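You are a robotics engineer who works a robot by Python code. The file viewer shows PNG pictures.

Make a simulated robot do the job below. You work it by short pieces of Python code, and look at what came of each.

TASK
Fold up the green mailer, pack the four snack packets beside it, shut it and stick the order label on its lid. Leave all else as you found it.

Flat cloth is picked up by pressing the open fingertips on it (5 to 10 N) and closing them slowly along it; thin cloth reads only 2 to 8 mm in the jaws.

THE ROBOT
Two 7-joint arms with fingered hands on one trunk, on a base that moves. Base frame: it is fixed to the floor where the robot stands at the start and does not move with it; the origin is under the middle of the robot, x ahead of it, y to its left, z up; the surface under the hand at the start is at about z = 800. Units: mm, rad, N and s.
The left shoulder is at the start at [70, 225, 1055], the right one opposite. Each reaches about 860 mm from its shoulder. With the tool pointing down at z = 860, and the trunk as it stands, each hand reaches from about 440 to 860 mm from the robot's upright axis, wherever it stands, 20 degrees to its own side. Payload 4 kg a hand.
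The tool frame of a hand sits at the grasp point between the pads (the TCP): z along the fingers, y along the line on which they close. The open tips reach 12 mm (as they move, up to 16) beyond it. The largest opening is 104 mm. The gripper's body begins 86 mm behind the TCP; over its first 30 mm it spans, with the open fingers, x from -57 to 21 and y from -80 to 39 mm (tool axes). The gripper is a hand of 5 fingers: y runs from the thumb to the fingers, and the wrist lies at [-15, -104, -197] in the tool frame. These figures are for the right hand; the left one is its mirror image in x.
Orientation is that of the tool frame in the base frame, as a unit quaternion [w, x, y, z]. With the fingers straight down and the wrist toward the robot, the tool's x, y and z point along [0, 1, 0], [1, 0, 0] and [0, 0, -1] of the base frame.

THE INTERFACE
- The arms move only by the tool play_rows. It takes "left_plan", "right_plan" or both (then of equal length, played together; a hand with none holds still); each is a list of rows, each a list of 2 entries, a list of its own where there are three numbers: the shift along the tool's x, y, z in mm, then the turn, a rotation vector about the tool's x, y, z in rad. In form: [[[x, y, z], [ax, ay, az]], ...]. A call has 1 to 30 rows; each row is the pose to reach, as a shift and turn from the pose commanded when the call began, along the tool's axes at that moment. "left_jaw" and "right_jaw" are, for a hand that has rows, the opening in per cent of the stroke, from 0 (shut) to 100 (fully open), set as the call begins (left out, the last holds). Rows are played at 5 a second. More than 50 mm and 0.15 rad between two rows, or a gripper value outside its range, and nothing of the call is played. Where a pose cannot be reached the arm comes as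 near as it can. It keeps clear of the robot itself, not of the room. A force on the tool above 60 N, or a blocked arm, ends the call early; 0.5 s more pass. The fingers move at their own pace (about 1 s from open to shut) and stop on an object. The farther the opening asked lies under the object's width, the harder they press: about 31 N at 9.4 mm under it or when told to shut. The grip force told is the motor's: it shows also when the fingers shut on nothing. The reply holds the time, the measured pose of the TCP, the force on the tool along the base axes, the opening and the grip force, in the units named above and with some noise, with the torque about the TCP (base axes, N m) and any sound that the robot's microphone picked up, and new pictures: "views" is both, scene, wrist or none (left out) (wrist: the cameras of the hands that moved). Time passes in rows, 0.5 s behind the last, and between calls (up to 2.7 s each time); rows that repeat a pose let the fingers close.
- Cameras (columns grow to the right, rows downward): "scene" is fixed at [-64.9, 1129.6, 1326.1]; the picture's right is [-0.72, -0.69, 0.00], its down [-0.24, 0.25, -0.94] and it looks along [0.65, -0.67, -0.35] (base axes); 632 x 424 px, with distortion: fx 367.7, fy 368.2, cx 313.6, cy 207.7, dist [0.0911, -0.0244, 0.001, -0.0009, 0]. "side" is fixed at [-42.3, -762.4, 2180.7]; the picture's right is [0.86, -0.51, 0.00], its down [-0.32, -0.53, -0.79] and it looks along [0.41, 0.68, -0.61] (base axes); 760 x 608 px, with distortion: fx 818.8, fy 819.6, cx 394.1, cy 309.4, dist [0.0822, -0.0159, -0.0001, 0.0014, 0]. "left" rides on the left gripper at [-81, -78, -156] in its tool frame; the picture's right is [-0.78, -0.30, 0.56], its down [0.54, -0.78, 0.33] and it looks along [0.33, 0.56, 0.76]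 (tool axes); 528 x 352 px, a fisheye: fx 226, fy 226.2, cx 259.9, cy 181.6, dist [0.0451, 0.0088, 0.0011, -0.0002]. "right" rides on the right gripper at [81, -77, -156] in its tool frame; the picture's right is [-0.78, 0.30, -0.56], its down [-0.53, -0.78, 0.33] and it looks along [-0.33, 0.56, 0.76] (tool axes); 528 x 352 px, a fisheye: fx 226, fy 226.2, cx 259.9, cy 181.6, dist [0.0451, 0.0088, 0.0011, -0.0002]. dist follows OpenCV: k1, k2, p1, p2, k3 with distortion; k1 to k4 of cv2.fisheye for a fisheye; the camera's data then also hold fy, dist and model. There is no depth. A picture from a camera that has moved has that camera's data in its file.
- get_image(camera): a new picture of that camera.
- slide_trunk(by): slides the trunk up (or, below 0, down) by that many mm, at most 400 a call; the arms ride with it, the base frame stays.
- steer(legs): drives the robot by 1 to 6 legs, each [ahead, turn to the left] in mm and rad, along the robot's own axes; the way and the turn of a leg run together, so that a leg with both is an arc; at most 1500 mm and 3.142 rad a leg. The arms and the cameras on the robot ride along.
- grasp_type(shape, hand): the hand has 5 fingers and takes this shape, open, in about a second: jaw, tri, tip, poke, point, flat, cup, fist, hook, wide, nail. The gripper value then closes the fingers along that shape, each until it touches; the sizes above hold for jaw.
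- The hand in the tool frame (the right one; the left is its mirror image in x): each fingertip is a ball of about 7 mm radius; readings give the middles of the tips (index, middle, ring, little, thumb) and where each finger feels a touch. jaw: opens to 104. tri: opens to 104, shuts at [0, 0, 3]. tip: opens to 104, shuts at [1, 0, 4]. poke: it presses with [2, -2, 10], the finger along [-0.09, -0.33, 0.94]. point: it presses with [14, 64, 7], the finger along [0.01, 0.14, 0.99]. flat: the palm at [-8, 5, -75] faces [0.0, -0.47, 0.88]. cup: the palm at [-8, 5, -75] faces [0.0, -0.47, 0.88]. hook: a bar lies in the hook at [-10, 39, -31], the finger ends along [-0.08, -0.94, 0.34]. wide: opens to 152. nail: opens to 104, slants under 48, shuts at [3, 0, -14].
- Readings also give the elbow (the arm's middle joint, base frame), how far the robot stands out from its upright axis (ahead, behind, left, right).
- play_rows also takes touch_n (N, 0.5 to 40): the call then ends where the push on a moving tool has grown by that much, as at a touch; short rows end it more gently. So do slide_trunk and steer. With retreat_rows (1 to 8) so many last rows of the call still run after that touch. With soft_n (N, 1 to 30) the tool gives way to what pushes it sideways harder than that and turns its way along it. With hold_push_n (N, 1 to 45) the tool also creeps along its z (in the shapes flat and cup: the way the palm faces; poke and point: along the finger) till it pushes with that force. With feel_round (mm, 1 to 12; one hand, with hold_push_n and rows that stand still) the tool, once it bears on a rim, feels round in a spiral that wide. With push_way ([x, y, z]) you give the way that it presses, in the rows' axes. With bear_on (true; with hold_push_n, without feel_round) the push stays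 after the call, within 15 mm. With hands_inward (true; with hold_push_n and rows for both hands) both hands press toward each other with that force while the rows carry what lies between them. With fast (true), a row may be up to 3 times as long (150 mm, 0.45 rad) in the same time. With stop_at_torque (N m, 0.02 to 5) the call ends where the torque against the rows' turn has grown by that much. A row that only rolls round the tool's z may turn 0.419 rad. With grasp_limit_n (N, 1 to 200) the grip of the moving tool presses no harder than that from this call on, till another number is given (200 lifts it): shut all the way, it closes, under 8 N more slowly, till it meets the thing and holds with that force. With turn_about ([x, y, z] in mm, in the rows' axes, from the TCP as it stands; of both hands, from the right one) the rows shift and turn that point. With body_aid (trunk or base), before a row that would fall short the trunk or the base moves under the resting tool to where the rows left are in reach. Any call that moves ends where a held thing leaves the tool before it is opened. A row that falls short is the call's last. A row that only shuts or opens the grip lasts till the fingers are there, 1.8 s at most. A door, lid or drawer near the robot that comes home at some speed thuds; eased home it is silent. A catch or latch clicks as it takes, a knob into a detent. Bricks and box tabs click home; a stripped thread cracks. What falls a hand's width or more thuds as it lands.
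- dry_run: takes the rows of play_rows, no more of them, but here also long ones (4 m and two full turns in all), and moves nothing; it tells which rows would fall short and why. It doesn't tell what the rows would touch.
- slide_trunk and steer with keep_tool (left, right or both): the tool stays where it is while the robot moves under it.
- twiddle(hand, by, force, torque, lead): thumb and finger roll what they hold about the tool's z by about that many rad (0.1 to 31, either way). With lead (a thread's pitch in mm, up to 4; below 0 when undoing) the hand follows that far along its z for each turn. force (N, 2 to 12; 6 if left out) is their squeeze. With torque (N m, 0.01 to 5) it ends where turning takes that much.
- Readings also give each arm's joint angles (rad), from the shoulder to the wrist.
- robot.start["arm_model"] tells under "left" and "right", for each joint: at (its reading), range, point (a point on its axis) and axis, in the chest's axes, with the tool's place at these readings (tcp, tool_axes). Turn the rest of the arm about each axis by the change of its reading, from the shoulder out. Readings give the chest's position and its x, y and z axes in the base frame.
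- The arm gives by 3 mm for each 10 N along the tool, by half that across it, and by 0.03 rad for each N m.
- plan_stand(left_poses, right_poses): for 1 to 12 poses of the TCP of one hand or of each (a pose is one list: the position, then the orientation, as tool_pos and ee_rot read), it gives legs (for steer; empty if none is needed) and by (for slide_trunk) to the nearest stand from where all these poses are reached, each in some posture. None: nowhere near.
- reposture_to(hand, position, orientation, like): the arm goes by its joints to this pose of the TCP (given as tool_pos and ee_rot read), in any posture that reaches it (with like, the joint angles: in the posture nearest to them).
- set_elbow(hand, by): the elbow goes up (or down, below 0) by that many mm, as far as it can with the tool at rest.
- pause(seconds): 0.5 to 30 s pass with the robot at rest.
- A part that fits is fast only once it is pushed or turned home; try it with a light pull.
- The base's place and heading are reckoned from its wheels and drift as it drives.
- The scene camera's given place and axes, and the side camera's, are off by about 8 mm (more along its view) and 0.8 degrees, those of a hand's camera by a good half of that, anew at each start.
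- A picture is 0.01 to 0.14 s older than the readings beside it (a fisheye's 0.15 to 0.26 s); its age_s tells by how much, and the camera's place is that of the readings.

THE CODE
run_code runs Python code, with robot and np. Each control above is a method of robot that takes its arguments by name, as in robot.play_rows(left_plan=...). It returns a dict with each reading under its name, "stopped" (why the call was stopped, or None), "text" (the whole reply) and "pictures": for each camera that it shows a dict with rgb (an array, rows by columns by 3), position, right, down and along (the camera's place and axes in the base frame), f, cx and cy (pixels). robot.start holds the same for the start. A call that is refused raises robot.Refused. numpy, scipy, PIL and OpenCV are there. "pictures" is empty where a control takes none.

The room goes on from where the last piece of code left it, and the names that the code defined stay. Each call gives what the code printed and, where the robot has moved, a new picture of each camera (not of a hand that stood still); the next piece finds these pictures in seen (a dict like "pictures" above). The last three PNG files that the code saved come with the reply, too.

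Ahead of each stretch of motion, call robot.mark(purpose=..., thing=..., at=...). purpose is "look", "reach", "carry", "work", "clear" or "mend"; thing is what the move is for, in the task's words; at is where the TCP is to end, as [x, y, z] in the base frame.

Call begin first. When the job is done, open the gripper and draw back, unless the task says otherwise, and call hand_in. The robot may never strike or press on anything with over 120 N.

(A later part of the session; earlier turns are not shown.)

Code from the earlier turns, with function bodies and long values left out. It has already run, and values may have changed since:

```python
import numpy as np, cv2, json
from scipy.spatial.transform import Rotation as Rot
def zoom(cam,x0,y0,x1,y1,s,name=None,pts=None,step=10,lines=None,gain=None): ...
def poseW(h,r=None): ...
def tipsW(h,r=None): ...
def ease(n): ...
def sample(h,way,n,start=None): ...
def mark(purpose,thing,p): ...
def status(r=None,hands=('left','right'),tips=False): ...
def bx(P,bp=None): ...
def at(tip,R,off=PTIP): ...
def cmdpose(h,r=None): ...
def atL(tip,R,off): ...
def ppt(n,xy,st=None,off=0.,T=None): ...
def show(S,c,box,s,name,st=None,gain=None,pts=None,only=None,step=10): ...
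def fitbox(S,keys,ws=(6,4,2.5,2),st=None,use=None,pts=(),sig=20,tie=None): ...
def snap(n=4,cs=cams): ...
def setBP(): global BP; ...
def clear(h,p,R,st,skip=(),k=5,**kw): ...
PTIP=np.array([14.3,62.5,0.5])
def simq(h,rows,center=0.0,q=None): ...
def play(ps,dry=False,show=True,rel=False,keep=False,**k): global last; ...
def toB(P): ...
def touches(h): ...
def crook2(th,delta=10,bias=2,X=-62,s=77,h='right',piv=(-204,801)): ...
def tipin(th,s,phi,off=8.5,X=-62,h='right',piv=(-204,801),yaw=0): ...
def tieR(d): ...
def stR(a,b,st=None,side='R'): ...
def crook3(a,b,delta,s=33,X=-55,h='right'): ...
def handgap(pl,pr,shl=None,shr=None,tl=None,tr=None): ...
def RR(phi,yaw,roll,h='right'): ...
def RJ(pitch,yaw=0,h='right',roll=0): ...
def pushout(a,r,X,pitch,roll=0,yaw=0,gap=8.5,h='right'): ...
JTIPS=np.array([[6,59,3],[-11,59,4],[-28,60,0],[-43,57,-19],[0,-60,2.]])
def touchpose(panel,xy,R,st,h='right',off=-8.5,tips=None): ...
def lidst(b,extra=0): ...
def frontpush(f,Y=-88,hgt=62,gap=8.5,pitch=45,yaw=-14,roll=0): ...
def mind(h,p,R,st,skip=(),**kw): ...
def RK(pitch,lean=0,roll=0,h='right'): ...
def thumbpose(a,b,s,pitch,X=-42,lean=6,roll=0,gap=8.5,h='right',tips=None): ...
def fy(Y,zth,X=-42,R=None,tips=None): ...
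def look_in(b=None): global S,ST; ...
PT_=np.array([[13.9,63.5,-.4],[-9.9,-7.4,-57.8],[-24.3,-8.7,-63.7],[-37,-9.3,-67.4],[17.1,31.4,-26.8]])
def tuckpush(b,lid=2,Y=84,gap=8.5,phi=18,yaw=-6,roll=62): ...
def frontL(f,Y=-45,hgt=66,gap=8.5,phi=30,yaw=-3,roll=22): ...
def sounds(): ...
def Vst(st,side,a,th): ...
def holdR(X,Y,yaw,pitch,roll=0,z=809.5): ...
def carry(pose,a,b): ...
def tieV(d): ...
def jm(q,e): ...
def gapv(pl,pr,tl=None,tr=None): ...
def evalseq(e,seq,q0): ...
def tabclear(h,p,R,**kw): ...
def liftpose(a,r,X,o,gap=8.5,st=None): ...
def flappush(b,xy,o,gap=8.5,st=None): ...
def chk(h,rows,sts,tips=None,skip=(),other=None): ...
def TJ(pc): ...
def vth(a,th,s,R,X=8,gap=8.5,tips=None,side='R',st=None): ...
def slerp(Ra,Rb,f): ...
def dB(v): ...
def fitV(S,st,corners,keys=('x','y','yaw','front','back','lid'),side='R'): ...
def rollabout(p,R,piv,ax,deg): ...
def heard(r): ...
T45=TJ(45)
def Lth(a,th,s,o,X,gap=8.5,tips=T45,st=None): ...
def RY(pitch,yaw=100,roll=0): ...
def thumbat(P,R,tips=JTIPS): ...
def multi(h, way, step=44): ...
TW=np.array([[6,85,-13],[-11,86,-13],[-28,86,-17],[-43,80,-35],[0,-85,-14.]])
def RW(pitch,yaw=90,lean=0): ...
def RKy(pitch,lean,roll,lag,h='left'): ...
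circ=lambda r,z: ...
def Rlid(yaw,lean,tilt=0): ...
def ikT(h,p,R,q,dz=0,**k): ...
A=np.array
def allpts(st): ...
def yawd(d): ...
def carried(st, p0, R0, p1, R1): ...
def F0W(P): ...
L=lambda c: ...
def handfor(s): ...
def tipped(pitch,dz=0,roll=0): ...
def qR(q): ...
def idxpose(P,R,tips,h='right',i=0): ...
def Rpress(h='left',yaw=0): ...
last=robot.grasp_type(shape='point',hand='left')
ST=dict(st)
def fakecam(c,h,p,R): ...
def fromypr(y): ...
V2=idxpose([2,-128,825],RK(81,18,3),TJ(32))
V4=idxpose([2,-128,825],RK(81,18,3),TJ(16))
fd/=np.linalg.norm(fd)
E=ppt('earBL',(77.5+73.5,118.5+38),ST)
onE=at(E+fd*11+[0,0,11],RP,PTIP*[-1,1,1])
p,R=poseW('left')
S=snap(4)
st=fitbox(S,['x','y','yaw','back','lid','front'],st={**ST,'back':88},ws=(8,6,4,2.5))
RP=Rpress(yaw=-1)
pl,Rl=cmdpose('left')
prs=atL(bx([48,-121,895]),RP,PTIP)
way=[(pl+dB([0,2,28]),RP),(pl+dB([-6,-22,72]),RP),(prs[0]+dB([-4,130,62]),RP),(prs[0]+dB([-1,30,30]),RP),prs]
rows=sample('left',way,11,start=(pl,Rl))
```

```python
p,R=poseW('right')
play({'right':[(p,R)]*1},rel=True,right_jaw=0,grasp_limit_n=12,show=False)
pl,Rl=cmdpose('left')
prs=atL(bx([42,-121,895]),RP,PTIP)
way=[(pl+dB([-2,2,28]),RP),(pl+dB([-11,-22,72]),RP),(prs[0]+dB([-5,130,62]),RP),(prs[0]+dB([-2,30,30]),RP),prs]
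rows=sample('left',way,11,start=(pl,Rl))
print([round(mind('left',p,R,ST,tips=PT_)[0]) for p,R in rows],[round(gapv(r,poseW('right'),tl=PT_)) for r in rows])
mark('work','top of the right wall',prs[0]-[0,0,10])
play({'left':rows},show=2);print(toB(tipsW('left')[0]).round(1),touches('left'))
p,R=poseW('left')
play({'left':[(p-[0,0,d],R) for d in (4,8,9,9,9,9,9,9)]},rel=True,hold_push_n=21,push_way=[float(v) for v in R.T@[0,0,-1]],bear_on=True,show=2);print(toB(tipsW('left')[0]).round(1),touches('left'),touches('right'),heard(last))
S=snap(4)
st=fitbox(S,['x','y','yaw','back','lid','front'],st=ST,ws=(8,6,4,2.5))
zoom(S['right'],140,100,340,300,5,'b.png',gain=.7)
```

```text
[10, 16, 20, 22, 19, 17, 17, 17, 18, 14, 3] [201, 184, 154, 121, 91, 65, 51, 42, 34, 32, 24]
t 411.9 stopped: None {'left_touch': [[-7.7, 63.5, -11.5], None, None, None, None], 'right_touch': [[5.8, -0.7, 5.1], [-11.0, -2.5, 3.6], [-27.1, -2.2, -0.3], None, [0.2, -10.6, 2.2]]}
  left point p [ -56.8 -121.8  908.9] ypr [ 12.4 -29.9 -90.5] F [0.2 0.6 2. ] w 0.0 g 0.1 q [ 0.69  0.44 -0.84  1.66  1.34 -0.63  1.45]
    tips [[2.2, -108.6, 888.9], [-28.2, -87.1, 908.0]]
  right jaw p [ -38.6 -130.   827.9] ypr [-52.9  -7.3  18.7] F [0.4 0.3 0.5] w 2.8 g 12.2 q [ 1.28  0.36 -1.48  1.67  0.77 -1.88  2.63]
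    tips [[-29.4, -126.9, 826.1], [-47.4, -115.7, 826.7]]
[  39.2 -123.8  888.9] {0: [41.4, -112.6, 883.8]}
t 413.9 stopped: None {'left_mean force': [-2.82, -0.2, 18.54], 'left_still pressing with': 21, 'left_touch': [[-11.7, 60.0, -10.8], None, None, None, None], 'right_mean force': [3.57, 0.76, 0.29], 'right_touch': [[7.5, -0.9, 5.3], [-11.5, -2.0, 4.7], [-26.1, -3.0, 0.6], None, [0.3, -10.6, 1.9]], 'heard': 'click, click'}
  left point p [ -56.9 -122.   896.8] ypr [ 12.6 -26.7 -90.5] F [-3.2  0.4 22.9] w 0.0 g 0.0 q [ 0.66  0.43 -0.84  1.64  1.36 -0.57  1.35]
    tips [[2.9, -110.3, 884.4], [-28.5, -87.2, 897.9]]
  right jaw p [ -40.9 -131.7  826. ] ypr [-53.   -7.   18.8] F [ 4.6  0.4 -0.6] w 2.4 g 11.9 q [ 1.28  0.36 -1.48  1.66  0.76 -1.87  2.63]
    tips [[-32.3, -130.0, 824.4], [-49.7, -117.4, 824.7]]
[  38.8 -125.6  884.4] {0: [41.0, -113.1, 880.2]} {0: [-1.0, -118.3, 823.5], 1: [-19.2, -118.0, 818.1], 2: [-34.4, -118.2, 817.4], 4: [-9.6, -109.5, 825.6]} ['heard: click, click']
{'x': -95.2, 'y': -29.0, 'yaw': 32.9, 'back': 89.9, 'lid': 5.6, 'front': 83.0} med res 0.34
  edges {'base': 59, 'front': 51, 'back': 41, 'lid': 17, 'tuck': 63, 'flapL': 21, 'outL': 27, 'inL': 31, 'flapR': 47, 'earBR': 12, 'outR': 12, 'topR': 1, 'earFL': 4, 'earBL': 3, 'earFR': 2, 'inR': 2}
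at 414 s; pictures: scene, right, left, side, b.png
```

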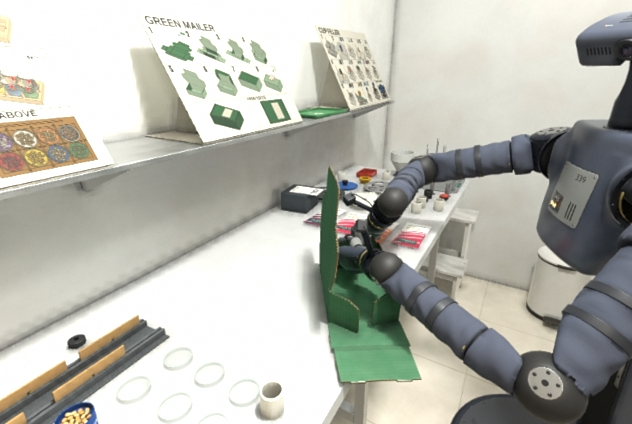

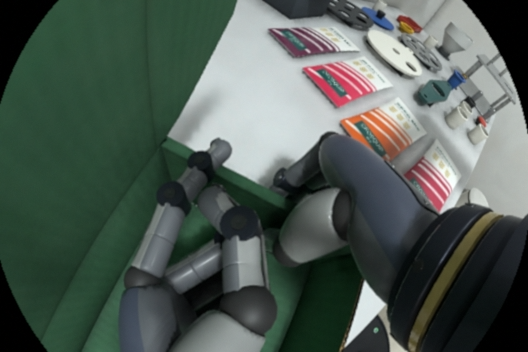

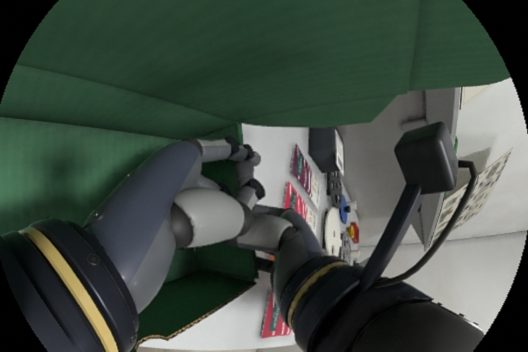

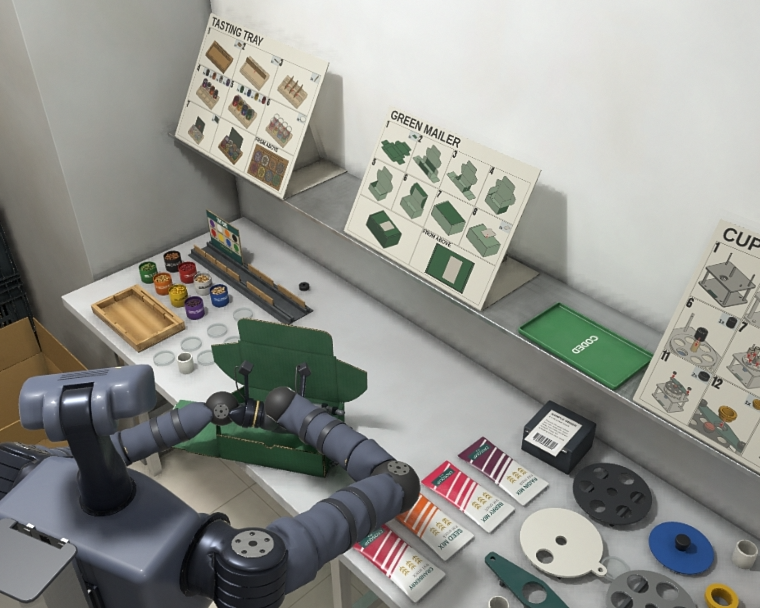

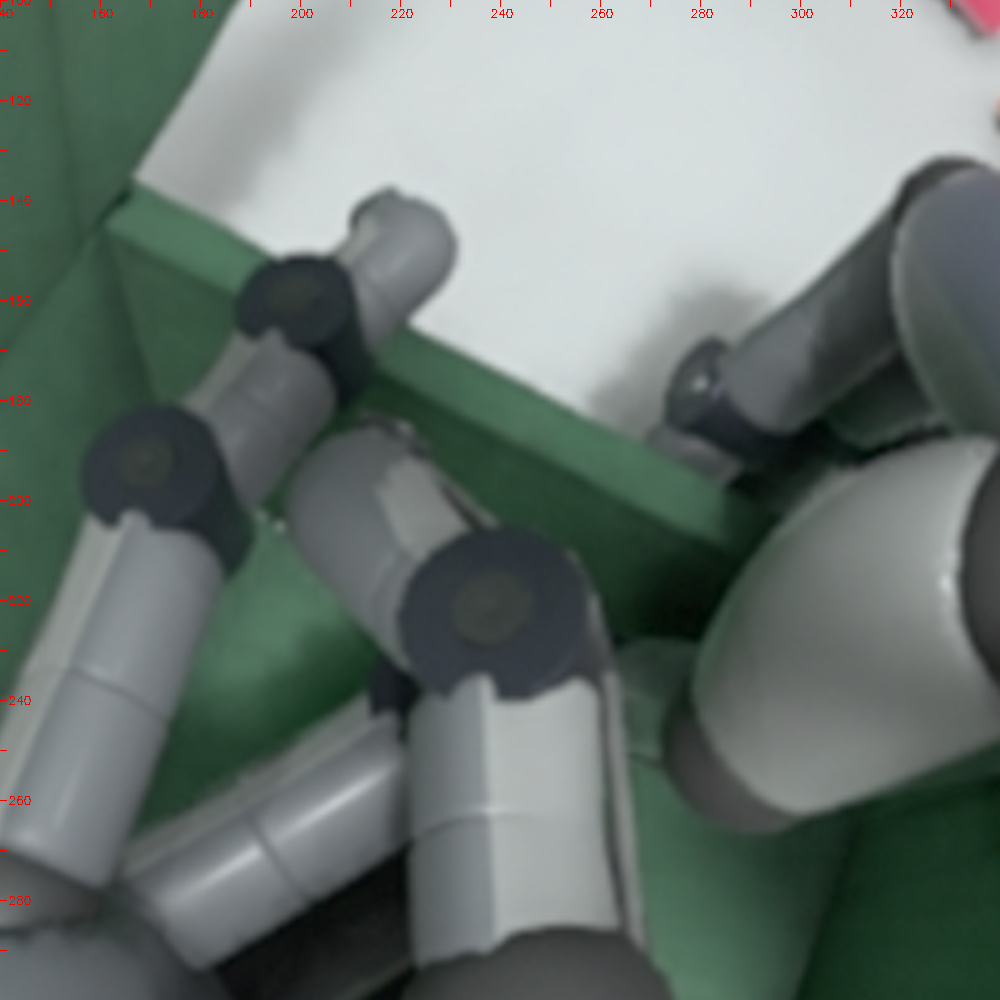

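```python
ST.update({k:st[k] for k in ('x','y','yaw','back','lid')});ST.update(topR=90,inR=90);setBP()
p,R=poseW('left')
mark('clear','top of the right wall',p+dB([-8,12,62]))
play({'left':[(p+[0,0,18],R),(p+dB([-4,4,48]),R),(p+dB([-8,12,72]),R)]},rel=True,show=2);print(toB(tipsW('left')[0]).round(1),heard(last))
S=snap(4)
st=fitbox(S,['x','y','yaw','back','lid','front'],st=ST,ws=(8,6,4,2.5))
show(S,'side',(170,300,390,490),5,'a.png',st=st,gain=.7,only=['back','front','lid']);show(S,'right',(120,100,400,352),4,'b.png',st=st,gain=.7,only=['front','back'])
```

```text
t 415.1 stopped: None {'right_touch': [[7.6, -1.8, 5.1], [-10.9, -2.5, 3.3], [-26.8, -2.5, 0.3], None, [-1.1, -12.9, 1.7]]}
  left point p [ -64.9 -113.9  954. ] ypr [ 12.5 -29.9 -90.1] F [-0.3 -0.8  0. ] w 0.0 g 0.1 q [ 0.74  0.48 -0.8   1.76  1.3  -0.7   1.59]
    tips [[-3.2, -98.1, 930.9], [-36.3, -79.2, 953.2]]
  right jaw p [ -39.1 -131.5  826.7] ypr [-52.7  -7.1  18.8] F [ 0.9 -0.  -0.2] w 2.4 g 12.0 q [ 1.28  0.36 -1.48  1.67  0.77 -1.88  2.63]
    tips [[-31.7, -129.3, 824.3], [-49.2, -117.9, 825.5]]
[  39.6 -108.   930.9] []
{'x': -102.6, 'y': -26.3, 'yaw': 35.2, 'back': 89.7, 'lid': 5.2, 'front': 82.6} med res 0.27
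  edges {'base': 60, 'front': 53, 'back': 43, 'lid': 10, 'tuck': 65, 'flapL': 13, 'earBL': 3, 'outL': 28, 'inL': 45, 'flapR': 44, 'earBR': 14, 'outR': 17, 'topR': 5, 'earFL': 9}
at 415 s; pictures: scene, left, side, a.png, b.png
```

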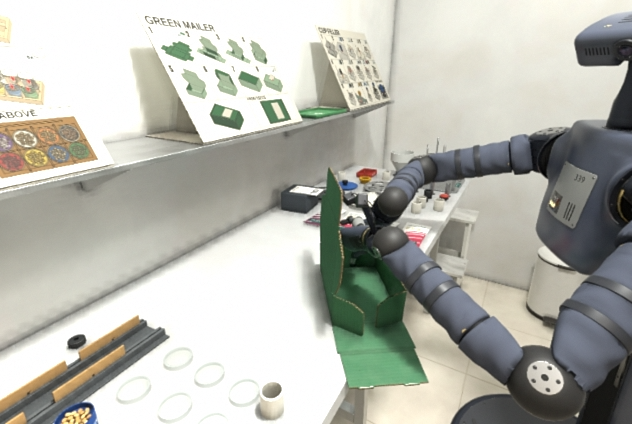

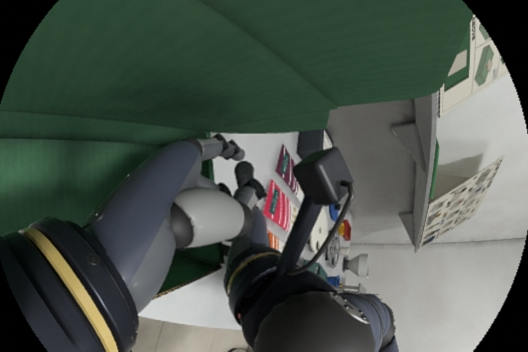

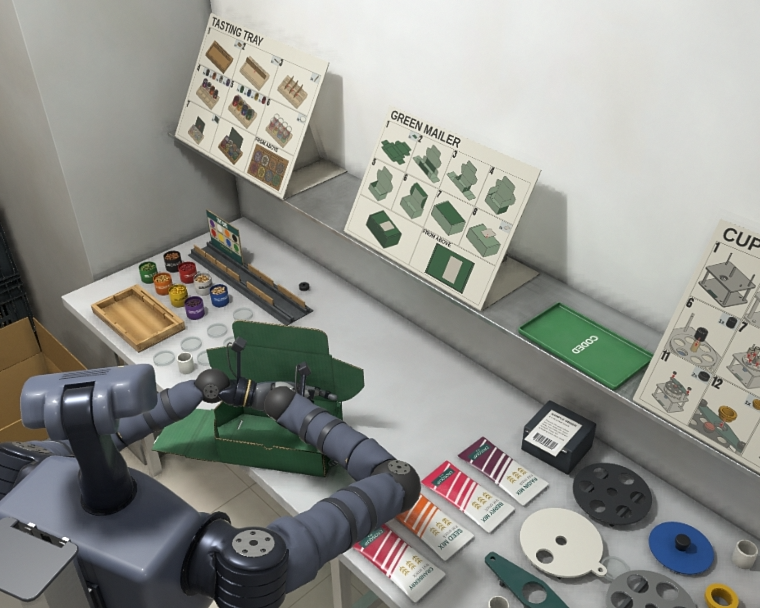

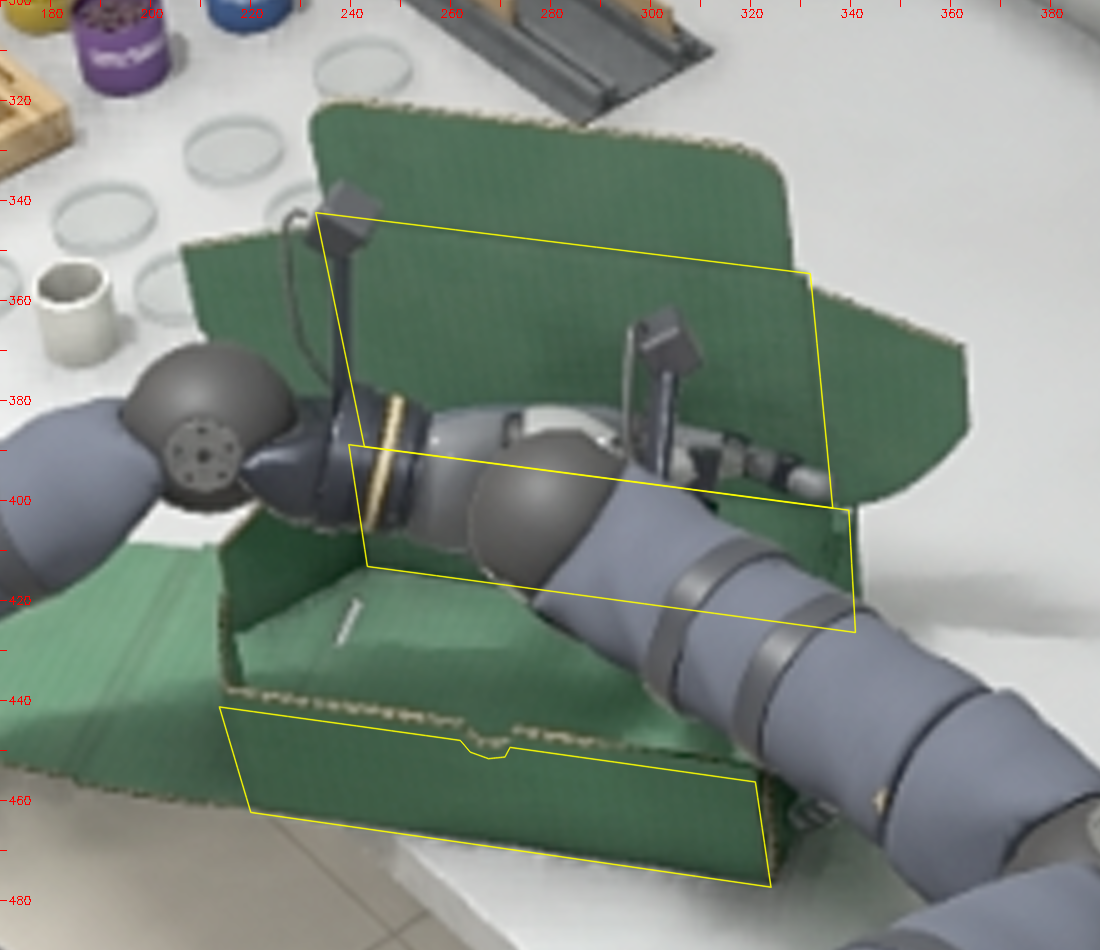

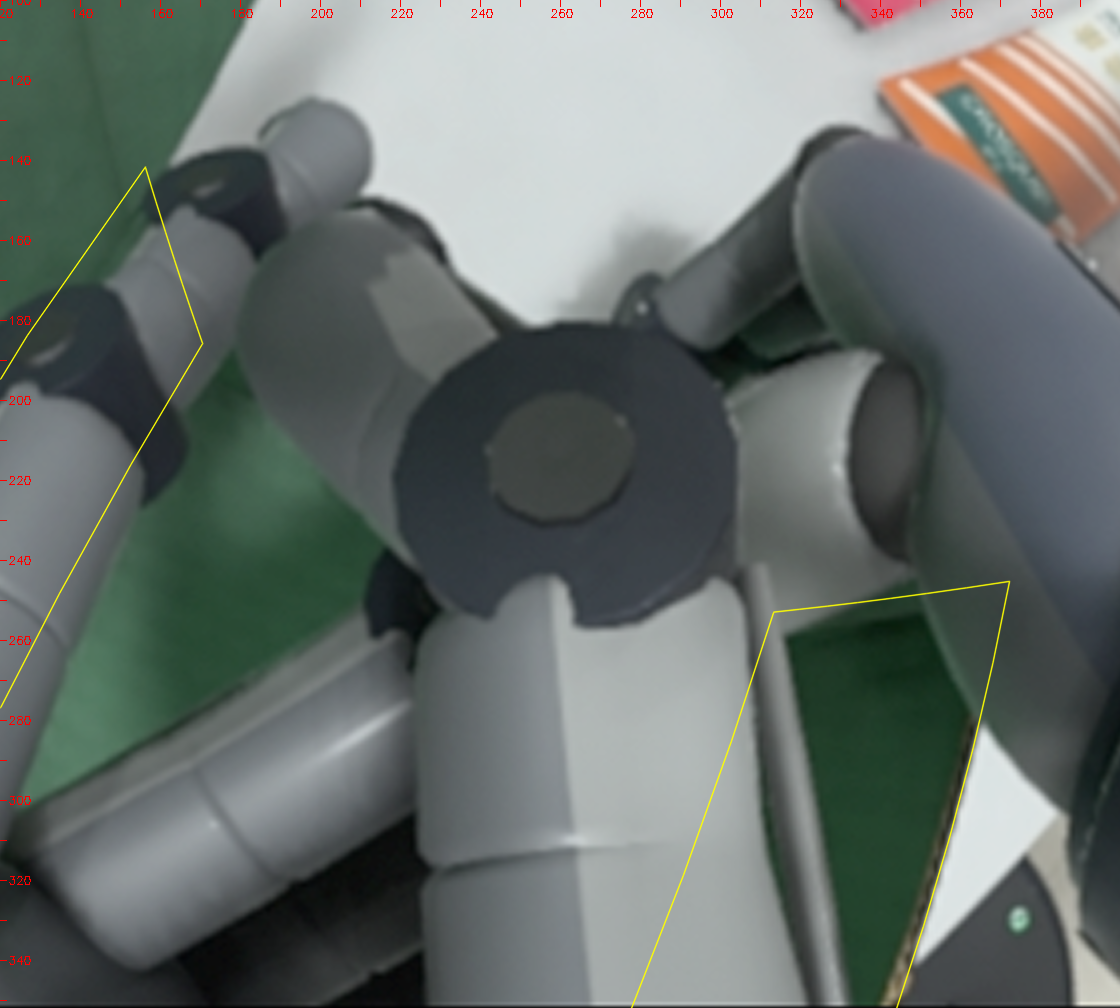

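```python
ST.update({k:st[k] for k in ('x','y','yaw','back','lid')});ST['front']=86.6;setBP()
b0=[ST['x'],ST['y'],ST['yaw']];b1=[-92,-24,26.5]
pr,Rr_=poseW('right');pl,Rl=poseW('left');print(toB(pl).round(0))
S1={**ST,'x':b1[0],'y':b1[1],'yaw':b1[2]};ST0=dict(ST);ST=dict(S1);setBP()
RHold=RK(58,15,0,'left');T45=A(T45)
hold=idxpose([54,266,809.5],RHold,T45,'left');hov=(hold[0]+dB([-22,12,92]),slerp(Rl,RHold,.9))
way=[(pl+[-2,12,26],Rl),(bx([-22,60,990]),Rl),(bx([-18,190,985]),slerp(Rl,RHold,.35)),hov]
rL=sample('left',way,13)
f=np.r_[0,ease(8),np.ones(4)]
bs=[[b0[i]+(b1[i]-b0[i])*x for i in range(3)] for x in f]
rR=[carry((pr,Rr_),b0,b) for b in bs]
qs=simq('left',rL);q_R=simq('right',rR,center=.02)
for i in range(13):
    s={**ST,'x':bs[i][0],'y':bs[i][1],'yaw':bs[i][2]};c=mind('left',*rL[i],s,tips=PT_)
    print(i,toB(rL[i][0]).round(0),'jm %.2f %.2f'%(jm(*qs[i][:2]),jm(*q_R[i][:2])),'%s %.0f'%(c[1],c[0]),'hands %.0f'%gapv(rL[i],rR[i],tl=PT_),tabclear('left',*rL[i],tips=PT_))
print(qs[-1][0].round(2),'open jaw there',clear('left',*hov,ST,tips=JTIPS,k=3),'| hold',clear('left',*hold,ST,tips=T45,k=5),toB(hold[0]+(T45*[-1,1,1])@RHold.T).round(0).tolist())
print(max(Rot.from_matrix(a[1].T@b[1]).magnitude() for a,b in zip(rL,rL[1:])),max(np.linalg.norm(a[0]-b[0]) for a,b in zip(rL,rL[1:])))
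```

```text
[-20. -93. 954.]
0 [-13. -83. 978.] jm 0.74 0.14 cam/tuck 12 hands 4 (119, 220)
1 [-12. -39. 986.] jm 0.70 0.15 f0/lid 6 hands 21 (127, 190)
2 [-18.  14. 989.] jm 0.65 0.15 f0/lid 6 hands 50 (130, 165)
3 [-22.  66. 990.] jm 0.65 0.14 f0/lid 7 hands 94 (131, 150)
4 [-24. 118. 989.] jm 0.61 0.14 f0/flapL 11 hands 150 (136, 148)
5 [-24. 155. 988.] jm 0.56 0.13 f0/flapL 15 hands 191 (145, 132)
6 [-21. 183. 986.] jm 0.54 0.13 tip0/flapL 22 hands 222 (147, 127)
7 [-11. 204. 982.] jm 0.54 0.13 tip0/flapL 41 hands 240 (140, 113)
8 [ -2. 222. 973.] jm 0.56 0.14 tip0/flapL 66 hands 258 (130, 98)
9 [  7. 238. 959.] jm 0.58 0.15 tip0/flapL 91 hands 272 (116, 83)
10 [ 14. 250. 942.] jm 0.50 0.14 tip0/inL 97 hands 272 (100, 74)
11 [ 19. 254. 927.] jm 0.40 0.14 tip0/inL 85 hands 263 (87, 71)
12 [ 20. 254. 919.] jm 0.35 0.13 tip0/inL 79 hands 256 (80, 71)
[ 0.99  1.01 -0.79  1.86  1.14 -1.66  2.26] open jaw there thtip/flapL 61 tip2/inL 68 tip1/inL 70 | hold tip2/inL -7 tip1/inL -5 tip0/inL -1 tip3/inL 1 f2/inL 2 [[54.0, 266.0, 810.0], [37.0, 266.0, 806.0], [20.0, 269.0, 804.0], [3.0, 277.0, 811.0], [38.0, 214.0, 841.0]]
0.15949468382772763 53.10433511842517
at 415 s; pictures: none, as the robot has not moved
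```

```python
RHold=RK(58,6,0,'left')
hold=idxpose([58,264,810],RHold,T45,'left');hov=(hold[0]+dB([-26,12,92]),slerp(Rl,RHold,.9))
way=[(pl+dB([-4,24,12]),Rl),(bx([-33,30,976]),Rl),(bx([-34,175,978]),slerp(Rl,RHold,.3)),hov]
N=16;rL=sample('left',way,N)
f=np.r_[0,ease(8),np.ones(N-9)];bs=[[b0[i]+(b1[i]-b0[i])*x for i in range(3)] for x in f]
rR=[carry((pr,Rr_),b0,b) for b in bs]
cl_=[round(mind('left',*rL[i],{**ST,'x':bs[i][0],'y':bs[i][1],'yaw':bs[i][2]},tips=PT_)[0]) for i in range(N)];g=[round(gapv(rL[i],rR[i],tl=PT_)) for i in range(N)]
print(cl_,g,'now',round(gapv((pl,Rl),(pr,Rr_),tl=PT_)),max(Rot.from_matrix(a[1].T@b[1]).magnitude() for a,b in zip(rL,rL[1:])),max(np.linalg.norm(a[0]-b[0]) for a,b in zip(rL,rL[1:])))
assert min(cl_)>=10 and min(g)>=8
mark('reach','left side panel of the mailer',hold[0])
play({'left':rL,'right':rR},rel=True,show=2);print(heard(last))
last=robot.grasp_type(shape='jaw',hand='left')
S=snap(4)
st=fitbox(S,['x','y','yaw','back','lid','front','earFL','earBL'],st=ST,ws=(8,6,4,2.5))
show(S,'side',(150,300,390,490),5,'a.png',st=st,gain=.7);show(S,'scene',(290,160,440,400),4.5,'b.png',st=st,gain=.7)
```

```text
[18, 19, 21, 22, 27, 33, 38, 40, 44, 57, 74, 92, 98, 89, 81, 77] [21, 30, 49, 77, 117, 154, 183, 209, 228, 245, 260, 272, 279, 272, 264, 259] now 16 0.12362370443325894 41.1665438684428
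t 418.7 stopped: None {'right_touch': [[5.1, -2.0, 5.0], [-11.3, -1.2, 3.6], [-27.1, -1.7, 0.2], [-42.6, -3.7, -11.9], [-0.9, -10.8, 1.8]]}
  left point p [-186.7  210.8  923.9] ypr [105.  -37.2 -13.2] F [1.  0.  0.2] w 95.9 g 0.0 q [ 1.08  0.94 -0.83  1.74  1.23 -1.78  2.22]
    tips [[-187.5, 265.5, 888.3], [-188.0, 255.4, 929.6]]
  right jaw p [ -44.7 -138.3  827.2] ypr [-61.5  -7.1  18.6] F [ 0.1  0.7 -0.1] w 1.9 g 12.0 q [ 1.25  0.32 -1.45  1.64  0.78 -1.97  2.75]
    tips [[-37.6, -137.9, 824.4], [-52.7, -123.3, 826.0]]
[]
{'x': -90.3, 'y': -24.8, 'yaw': 26.4, 'back': 90.7, 'lid': 4.5, 'front': 83.0, 'earFL': 64.0, 'earBL': 51.1} med res 0.26
  edges {'base': 63, 'front': 41, 'back': 56, 'lid': 39, 'tuck': 33, 'flapL': 37, 'earBL': 21, 'outL': 35, 'inL': 81, 'flapR': 23, 'earBR': 22, 'outR': 40, 'topR': 19, 'inR': 13, 'earFL': 8}
at 424 s; pictures: scene, right, left, side, a.png, b.png
```

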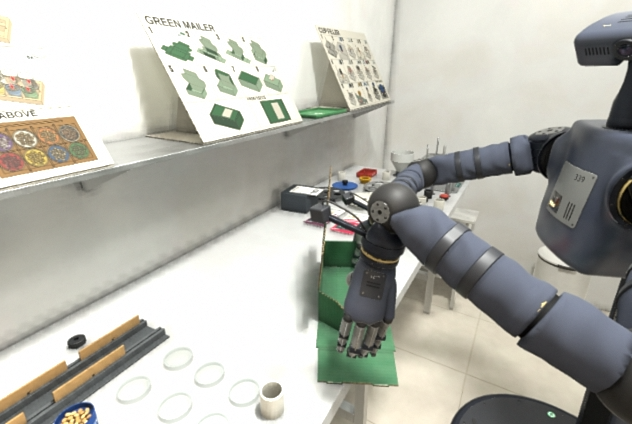

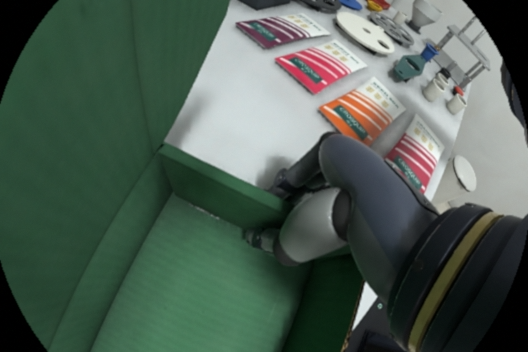

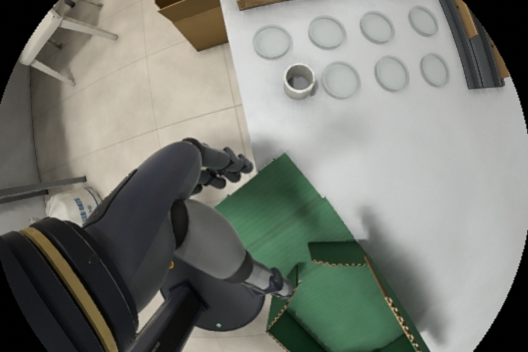

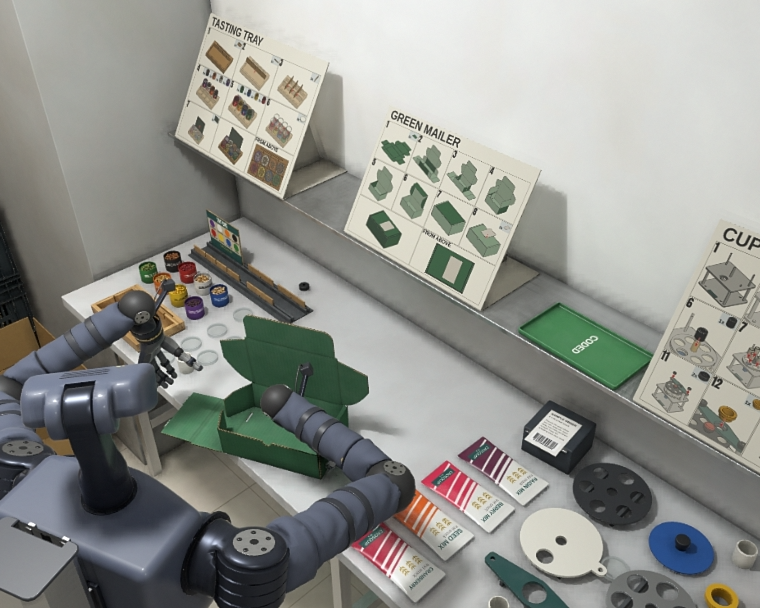

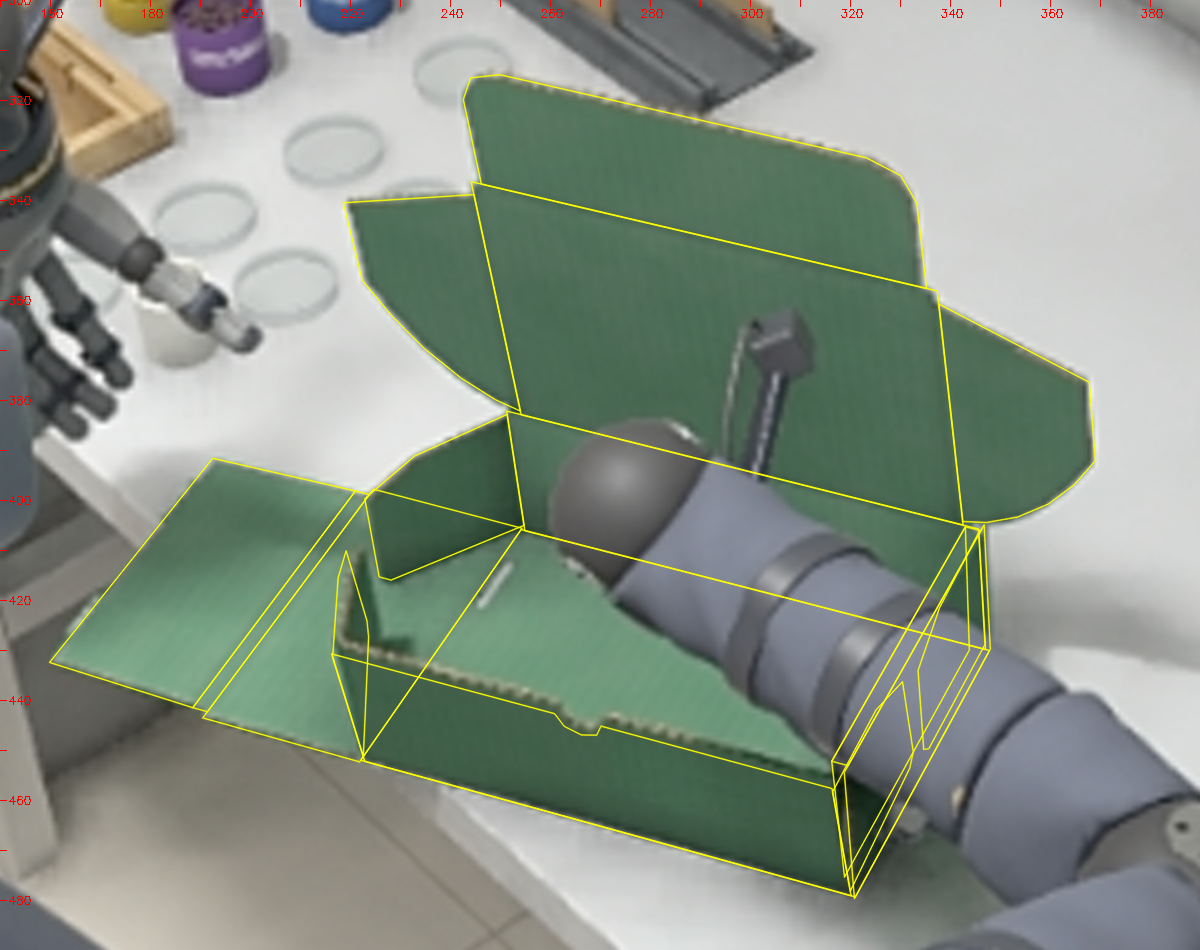

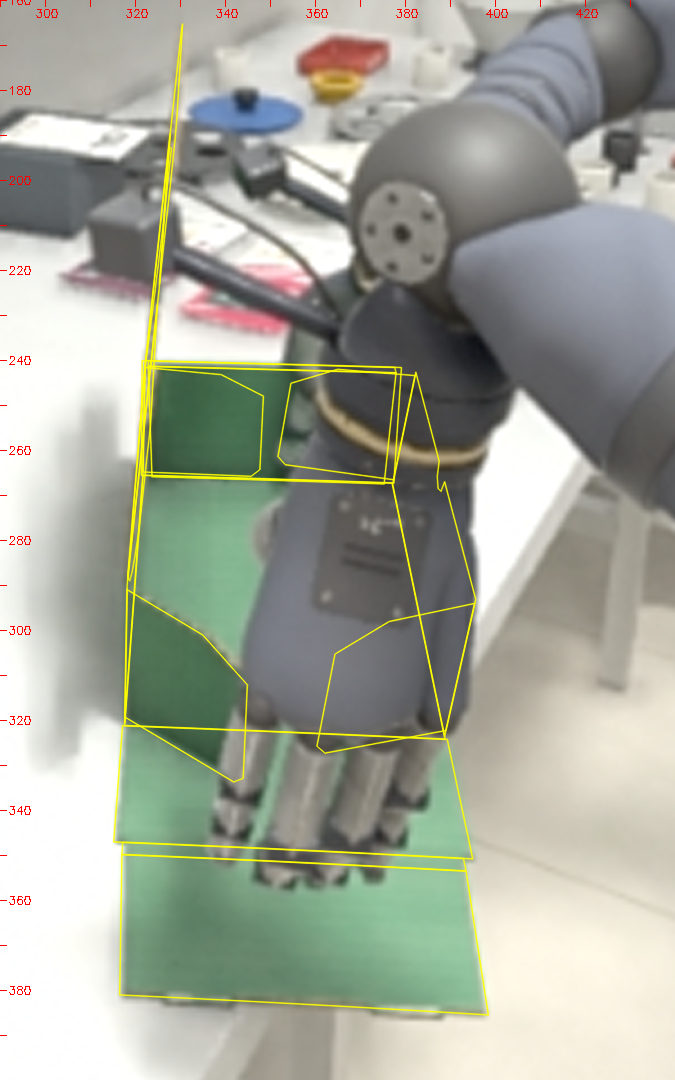

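```python
ST.update({k:st[k] for k in ('x','y','yaw','back','lid','earBL')});ST['front']=87;setBP()
RHold=RK(58,6,0,'left');T20=TJ(20)
hold=idxpose([58,264,815],RHold,T20,'left')
rows=sample('left',[(hold[0]+dB([-6,2,35]),RHold),hold],5)
play({'left':rows},rel=True,left_jaw=20,grasp_limit_n=200,show=False)
p,R=poseW('left')
play({'left':[(p-[0,0,d],R) for d in (3,4,4,4)]},rel=True,hold_push_n=6,push_way=[float(v) for v in R.T@[0,0,-1]],bear_on=True,show=2);print(touches('left'))
pr,Rr_=poseW('right');RH=RW(14,90,6);T26=TJ(26)
wayR=[(pr+dB([-12,1,74]),Rr_),(bx([-28,-95,936]),RW(-8,-50,16)),(bx([-34,-30,942]),RW(-5,5,3)),(bx([-26,45,935]),RW(1,55,2)),(bx([-12,100,912]),RH)]
rR=multi('right',wayR,step=47);qs=simq('right',rR,center=.01)
for i,((p,R),(q,e,_)) in enumerate(zip(rR,qs)):
    c=mind('right',p,R,ST,tips=T26);print(i,toB(p).round(0),'jm %.2f j6 %.2f'%(jm(q,e),q[5]),'%s %.0f'%(c[1],c[0]),'hands %.0f'%gapv(poseW('left'),(p,R),tr=T26))
print('wide there:',clear('right',*rR[-1],ST,tips=TW,k=3),handgap(poseW('left'),rR[-1],tr=TW))
```

```text
t 428.8 stopped: None {'left_mean force': [0.52, 0.34, 8.36], 'left_still pressing with': 6, 'left_touch': [[-1.0, 19.1, 11.2], [12.2, 34.0, -0.1], [30.5, 23.0, 5.3], None, None], 'right_mean force': [-0.51, 0.62, -0.08], 'right_touch': [[6.8, -2.5, 5.4], [-10.7, -1.9, 2.9], [-27.2, -2.3, -0.8], None, [0.4, -11.4, 2.2]]}
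  left jaw p [-155.4  224.2  823.7] ypr [112.6 -31.5  -7.2] F [ 1.4 -1.7  6.9] w 19.2 g 0.0 q [ 1.03  0.8  -0.97  1.51  1.05 -1.7   2.21]
    tips [[-154.6, 239.3, 811.3], [-148.3, 208.5, 830.8]]
  right jaw p [ -46.4 -138.   827.6] ypr [-61.5  -7.1  18.6] F [0.5 1.1 0.1] w 2.0 g 12.1 q [ 1.25  0.32 -1.45  1.64  0.78 -1.97  2.75]
    tips [[-38.6, -136.8, 825.6], [-54.0, -123.3, 826.9]]
{0: [55.7, 262.3, 804.4], 1: [42.4, 280.9, 804.7], 2: [24.0, 268.8, 803.9]}
0 [ -15. -121.  851.] jm 0.00 j6 -2.01 thtip/inR 6 hands 233
1 [ -21. -121.  890.] jm -0.01 j6 -2.01 thtip/inR 9 hands 237
2 [ -27. -116.  917.] jm 0.00 j6 -2.00 tip1/outR 24 hands 243
3 [ -27. -111.  926.] jm 0.05 j6 -1.95 tip1/outR 31 hands 239
4 [ -28. -106.  930.] jm 0.11 j6 -1.89 tip1/outR 36 hands 227
5 [ -27. -101.  934.] jm 0.18 j6 -1.83 tip1/outR 39 hands 218
6 [-28. -96. 936.] jm 0.24 j6 -1.77 tip1/outR 42 hands 210
7 [-29. -91. 937.] jm 0.31 j6 -1.70 tip1/inR 44 hands 204
8 [-30. -84. 938.] jm 0.38 j6 -1.63 tip1/inR 46 hands 199
9 [-31. -76. 939.] jm 0.44 j6 -1.56 tip2/inR 49 hands 195
10 [-32. -66. 940.] jm 0.51 j6 -1.50 tip2/topR 52 hands 192
11 [-33. -55. 941.] jm 0.57 j6 -1.43 f0/lid 55 hands 189
12 [-34. -44. 942.] jm 0.64 j6 -1.37 f0/lid 55 hands 188
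13 [-34. -32. 942.] jm 0.67 j6 -1.31 f2/lid 51 hands 190
14 [-34. -21. 942.] jm 0.69 j6 -1.24 f3/lid 45 hands 193
15 [-33.  -9. 941.] jm 0.71 j6 -1.18 f3/lid 40 hands 197
16 [-32.   3. 940.] jm 0.74 j6 -1.11 f3/lid 36 hands 184
17 [-31.  15. 939.] jm 0.77 j6 -1.05 f3/lid 33 hands 170
18 [-29.  28. 938.] jm 0.76 j6 -0.98 f3/lid 31 hands 157
19 [-27.  40. 936.] jm 0.76 j6 -0.92 f3/lid 30 hands 146
20 [-25.  51. 934.] jm 0.75 j6 -0.87 f3/lid 29 hands 137
21 [-22.  63. 930.] jm 0.73 j6 -0.84 f3/lid 30 hands 129
22 [-19.  75. 925.] jm 0.71 j6 -0.83 f3/lid 30 hands 120
23 [-16.  87. 919.] jm 0.68 j6 -0.85 f3/lid 31 hands 110
24 [-13.  95. 915.] jm 0.65 j6 -0.88 f3/lid 31 hands 101
25 [-12. 100. 912.] jm 0.62 j6 -0.91 wrist/tuck 24 hands 97
wide there: wrist/tuck 24 wrist/lid 30 f3/lid 31 wrist/tip2 49
at 429 s; pictures: scene, left, side
```

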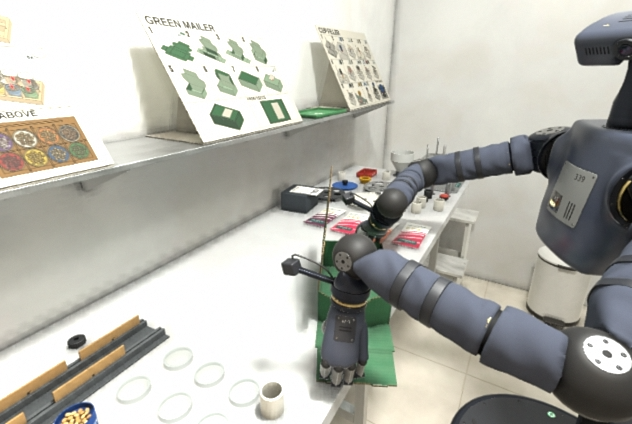

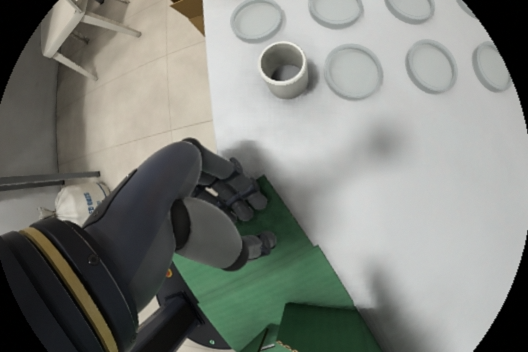

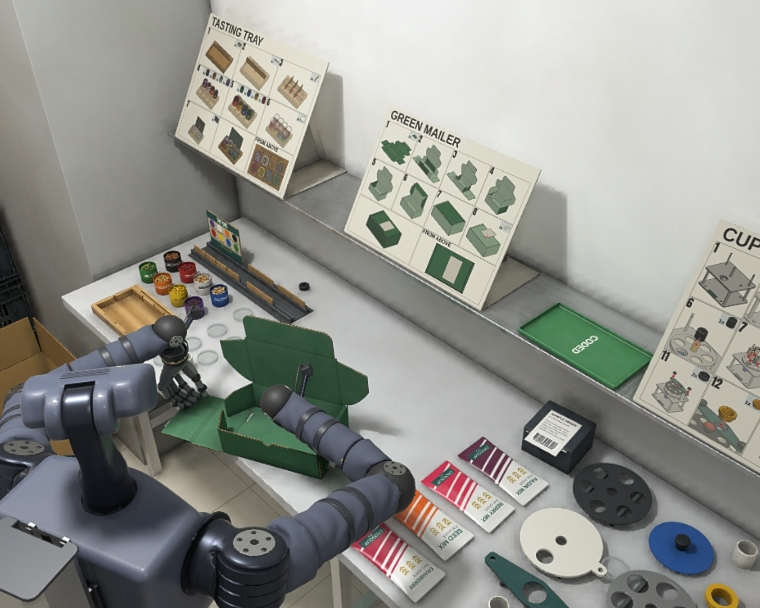

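```python
from PIL import Image
S=snap(3)
print(type(S), S.keys())
for k in ('side','scene'):
    Image.fromarray(np.clip(S[k]['rgb'],0,255).astype(np.uint8)).save(f'/tmp/{k}.png')
im=np.concatenate([S['left']['rgb'],S['right']['rgb']],1)
Image.fromarray(np.clip(im,0,255).astype(np.uint8)).save('/tmp/hands.png')
status(tips=True)
```

```text
<class 'dict'> dict_keys(['side', 'scene', 'left', 'right'])
t 428.8 stopped: None {'left_mean force': [0.52, 0.34, 8.36], 'left_still pressing with': 6, 'left_touch': [[-1.0, 19.1, 11.2], [12.2, 34.0, -0.1], [30.5, 23.0, 5.3], None, None], 'right_mean force': [-0.51, 0.62, -0.08], 'right_touch': [[6.8, -2.5, 5.4], [-10.7, -1.9, 2.9], [-27.2, -2.3, -0.8], None, [0.4, -11.4, 2.2]]}
  left jaw p [-155.4  224.2  823.7] ypr [112.6 -31.5  -7.2] F [ 1.4 -1.7  6.9] w 19.2 g 0.0 q [ 1.03  0.8  -0.97  1.51  1.05 -1.7   2.21]
    tips [[-154.6, 239.3, 811.3], [-148.3, 208.5, 830.8]]
  right jaw p [ -46.4 -138.   827.6] ypr [-61.5  -7.1  18.6] F [0.5 1.1 0.1] w 2.0 g 12.1 q [ 1.25  0.32 -1.45  1.64  0.78 -1.97  2.75]
    tips [[-38.6, -136.8, 825.6], [-54.0, -123.3, 826.9]]
at 429 s; pictures: side.png, scene.png, hands.png
```

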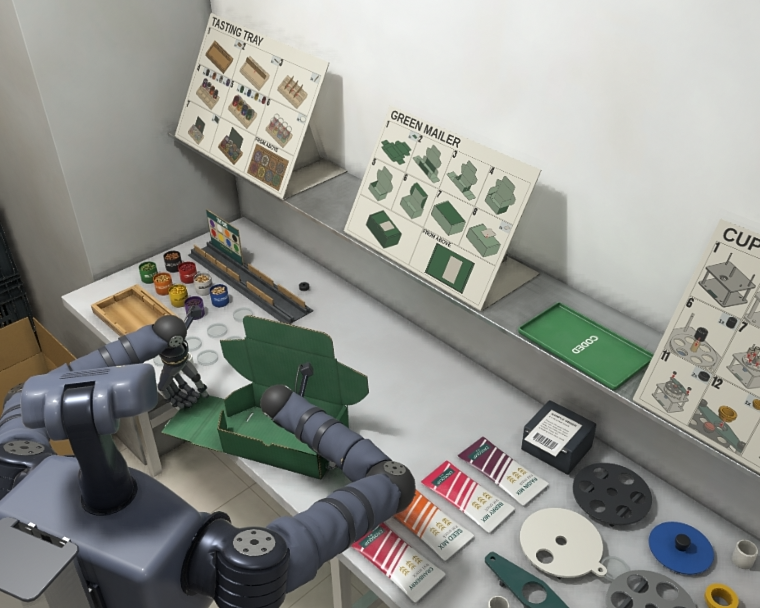

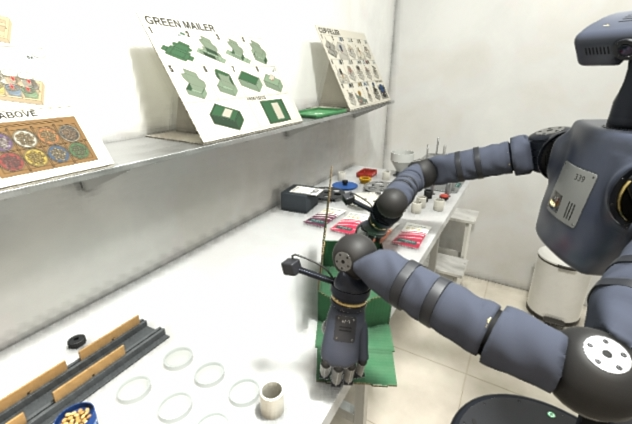

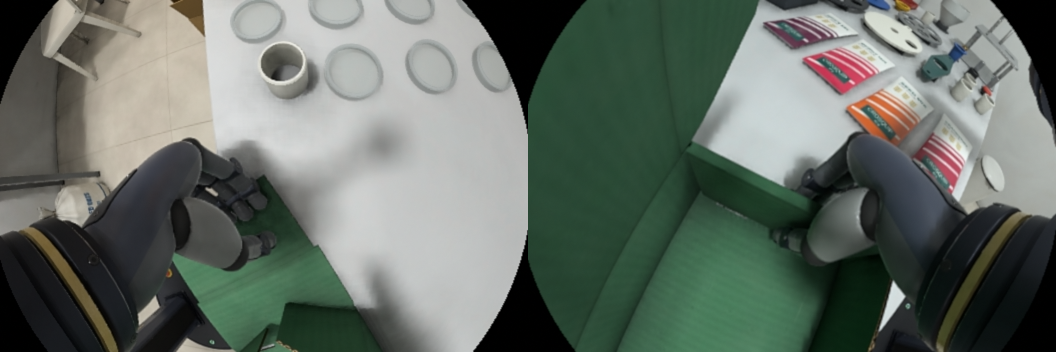

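```python
print(len(rR)); print([ (toB(p).round(0).tolist()) for p,R in rR])
```

```text
26
[[-15.0, -121.0, 851.0], [-21.0, -121.0, 890.0], [-27.0, -116.0, 917.0], [-27.0, -111.0, 926.0], [-28.0, -106.0, 930.0], [-27.0, -101.0, 934.0], [-28.0, -96.0, 936.0], [-29.0, -91.0, 937.0], [-30.0, -84.0, 938.0], [-31.0, -76.0, 939.0], [-32.0, -66.0, 940.0], [-33.0, -55.0, 941.0], [-34.0, -44.0, 942.0], [-34.0, -32.0, 942.0], [-34.0, -21.0, 942.0], [-33.0, -9.0, 941.0], [-32.0, 3.0, 940.0], [-31.0, 15.0, 939.0], [-29.0, 28.0, 938.0], [-27.0, 40.0, 936.0], [-25.0, 51.0, 934.0], [-22.0, 63.0, 930.0], [-19.0, 75.0, 925.0], [-16.0, 87.0, 919.0], [-13.0, 95.0, 915.0], [-12.0, 100.0, 912.0]]
at 429 s; pictures: none, as the robot has not moved
```

```python
mark('reach','left ears of the green mailer',rR[-1][0])
r=play({'right':rR},rel=True,right_jaw=26,grasp_limit_n=200,show=False)
status(tips=True);print(heard(r))
```

```text
t 434.6 stopped: None {'left_still pressing with': 6, 'left_touch': [None, [15.9, 23.5, 8.7], None, None, None]}
  left jaw p [-155.7  225.5  824. ] ypr [112.5 -31.5  -7.2] F [-0.3  1.   6.3] w 17.4 g 0.0 q [ 1.04  0.8  -0.97  1.51  1.05 -1.71  2.21]
    tips [[-154.5, 240.1, 811.8], [-148.6, 209.8, 831.1]]
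  right jaw p [-147.7   59.3  913.9] ypr [118.2  13.9  -6.3] F [ 0.4 -0.2 -0.2] w 27.5 g 0.0 q [ 1.41  0.23 -1.42  1.34  1.89 -0.87 -0.8 ]
    tips [[-163.3, 75.3, 914.4], [-137.1, 41.5, 905.4]]
[]
at 435 s; pictures: scene, right, side
```

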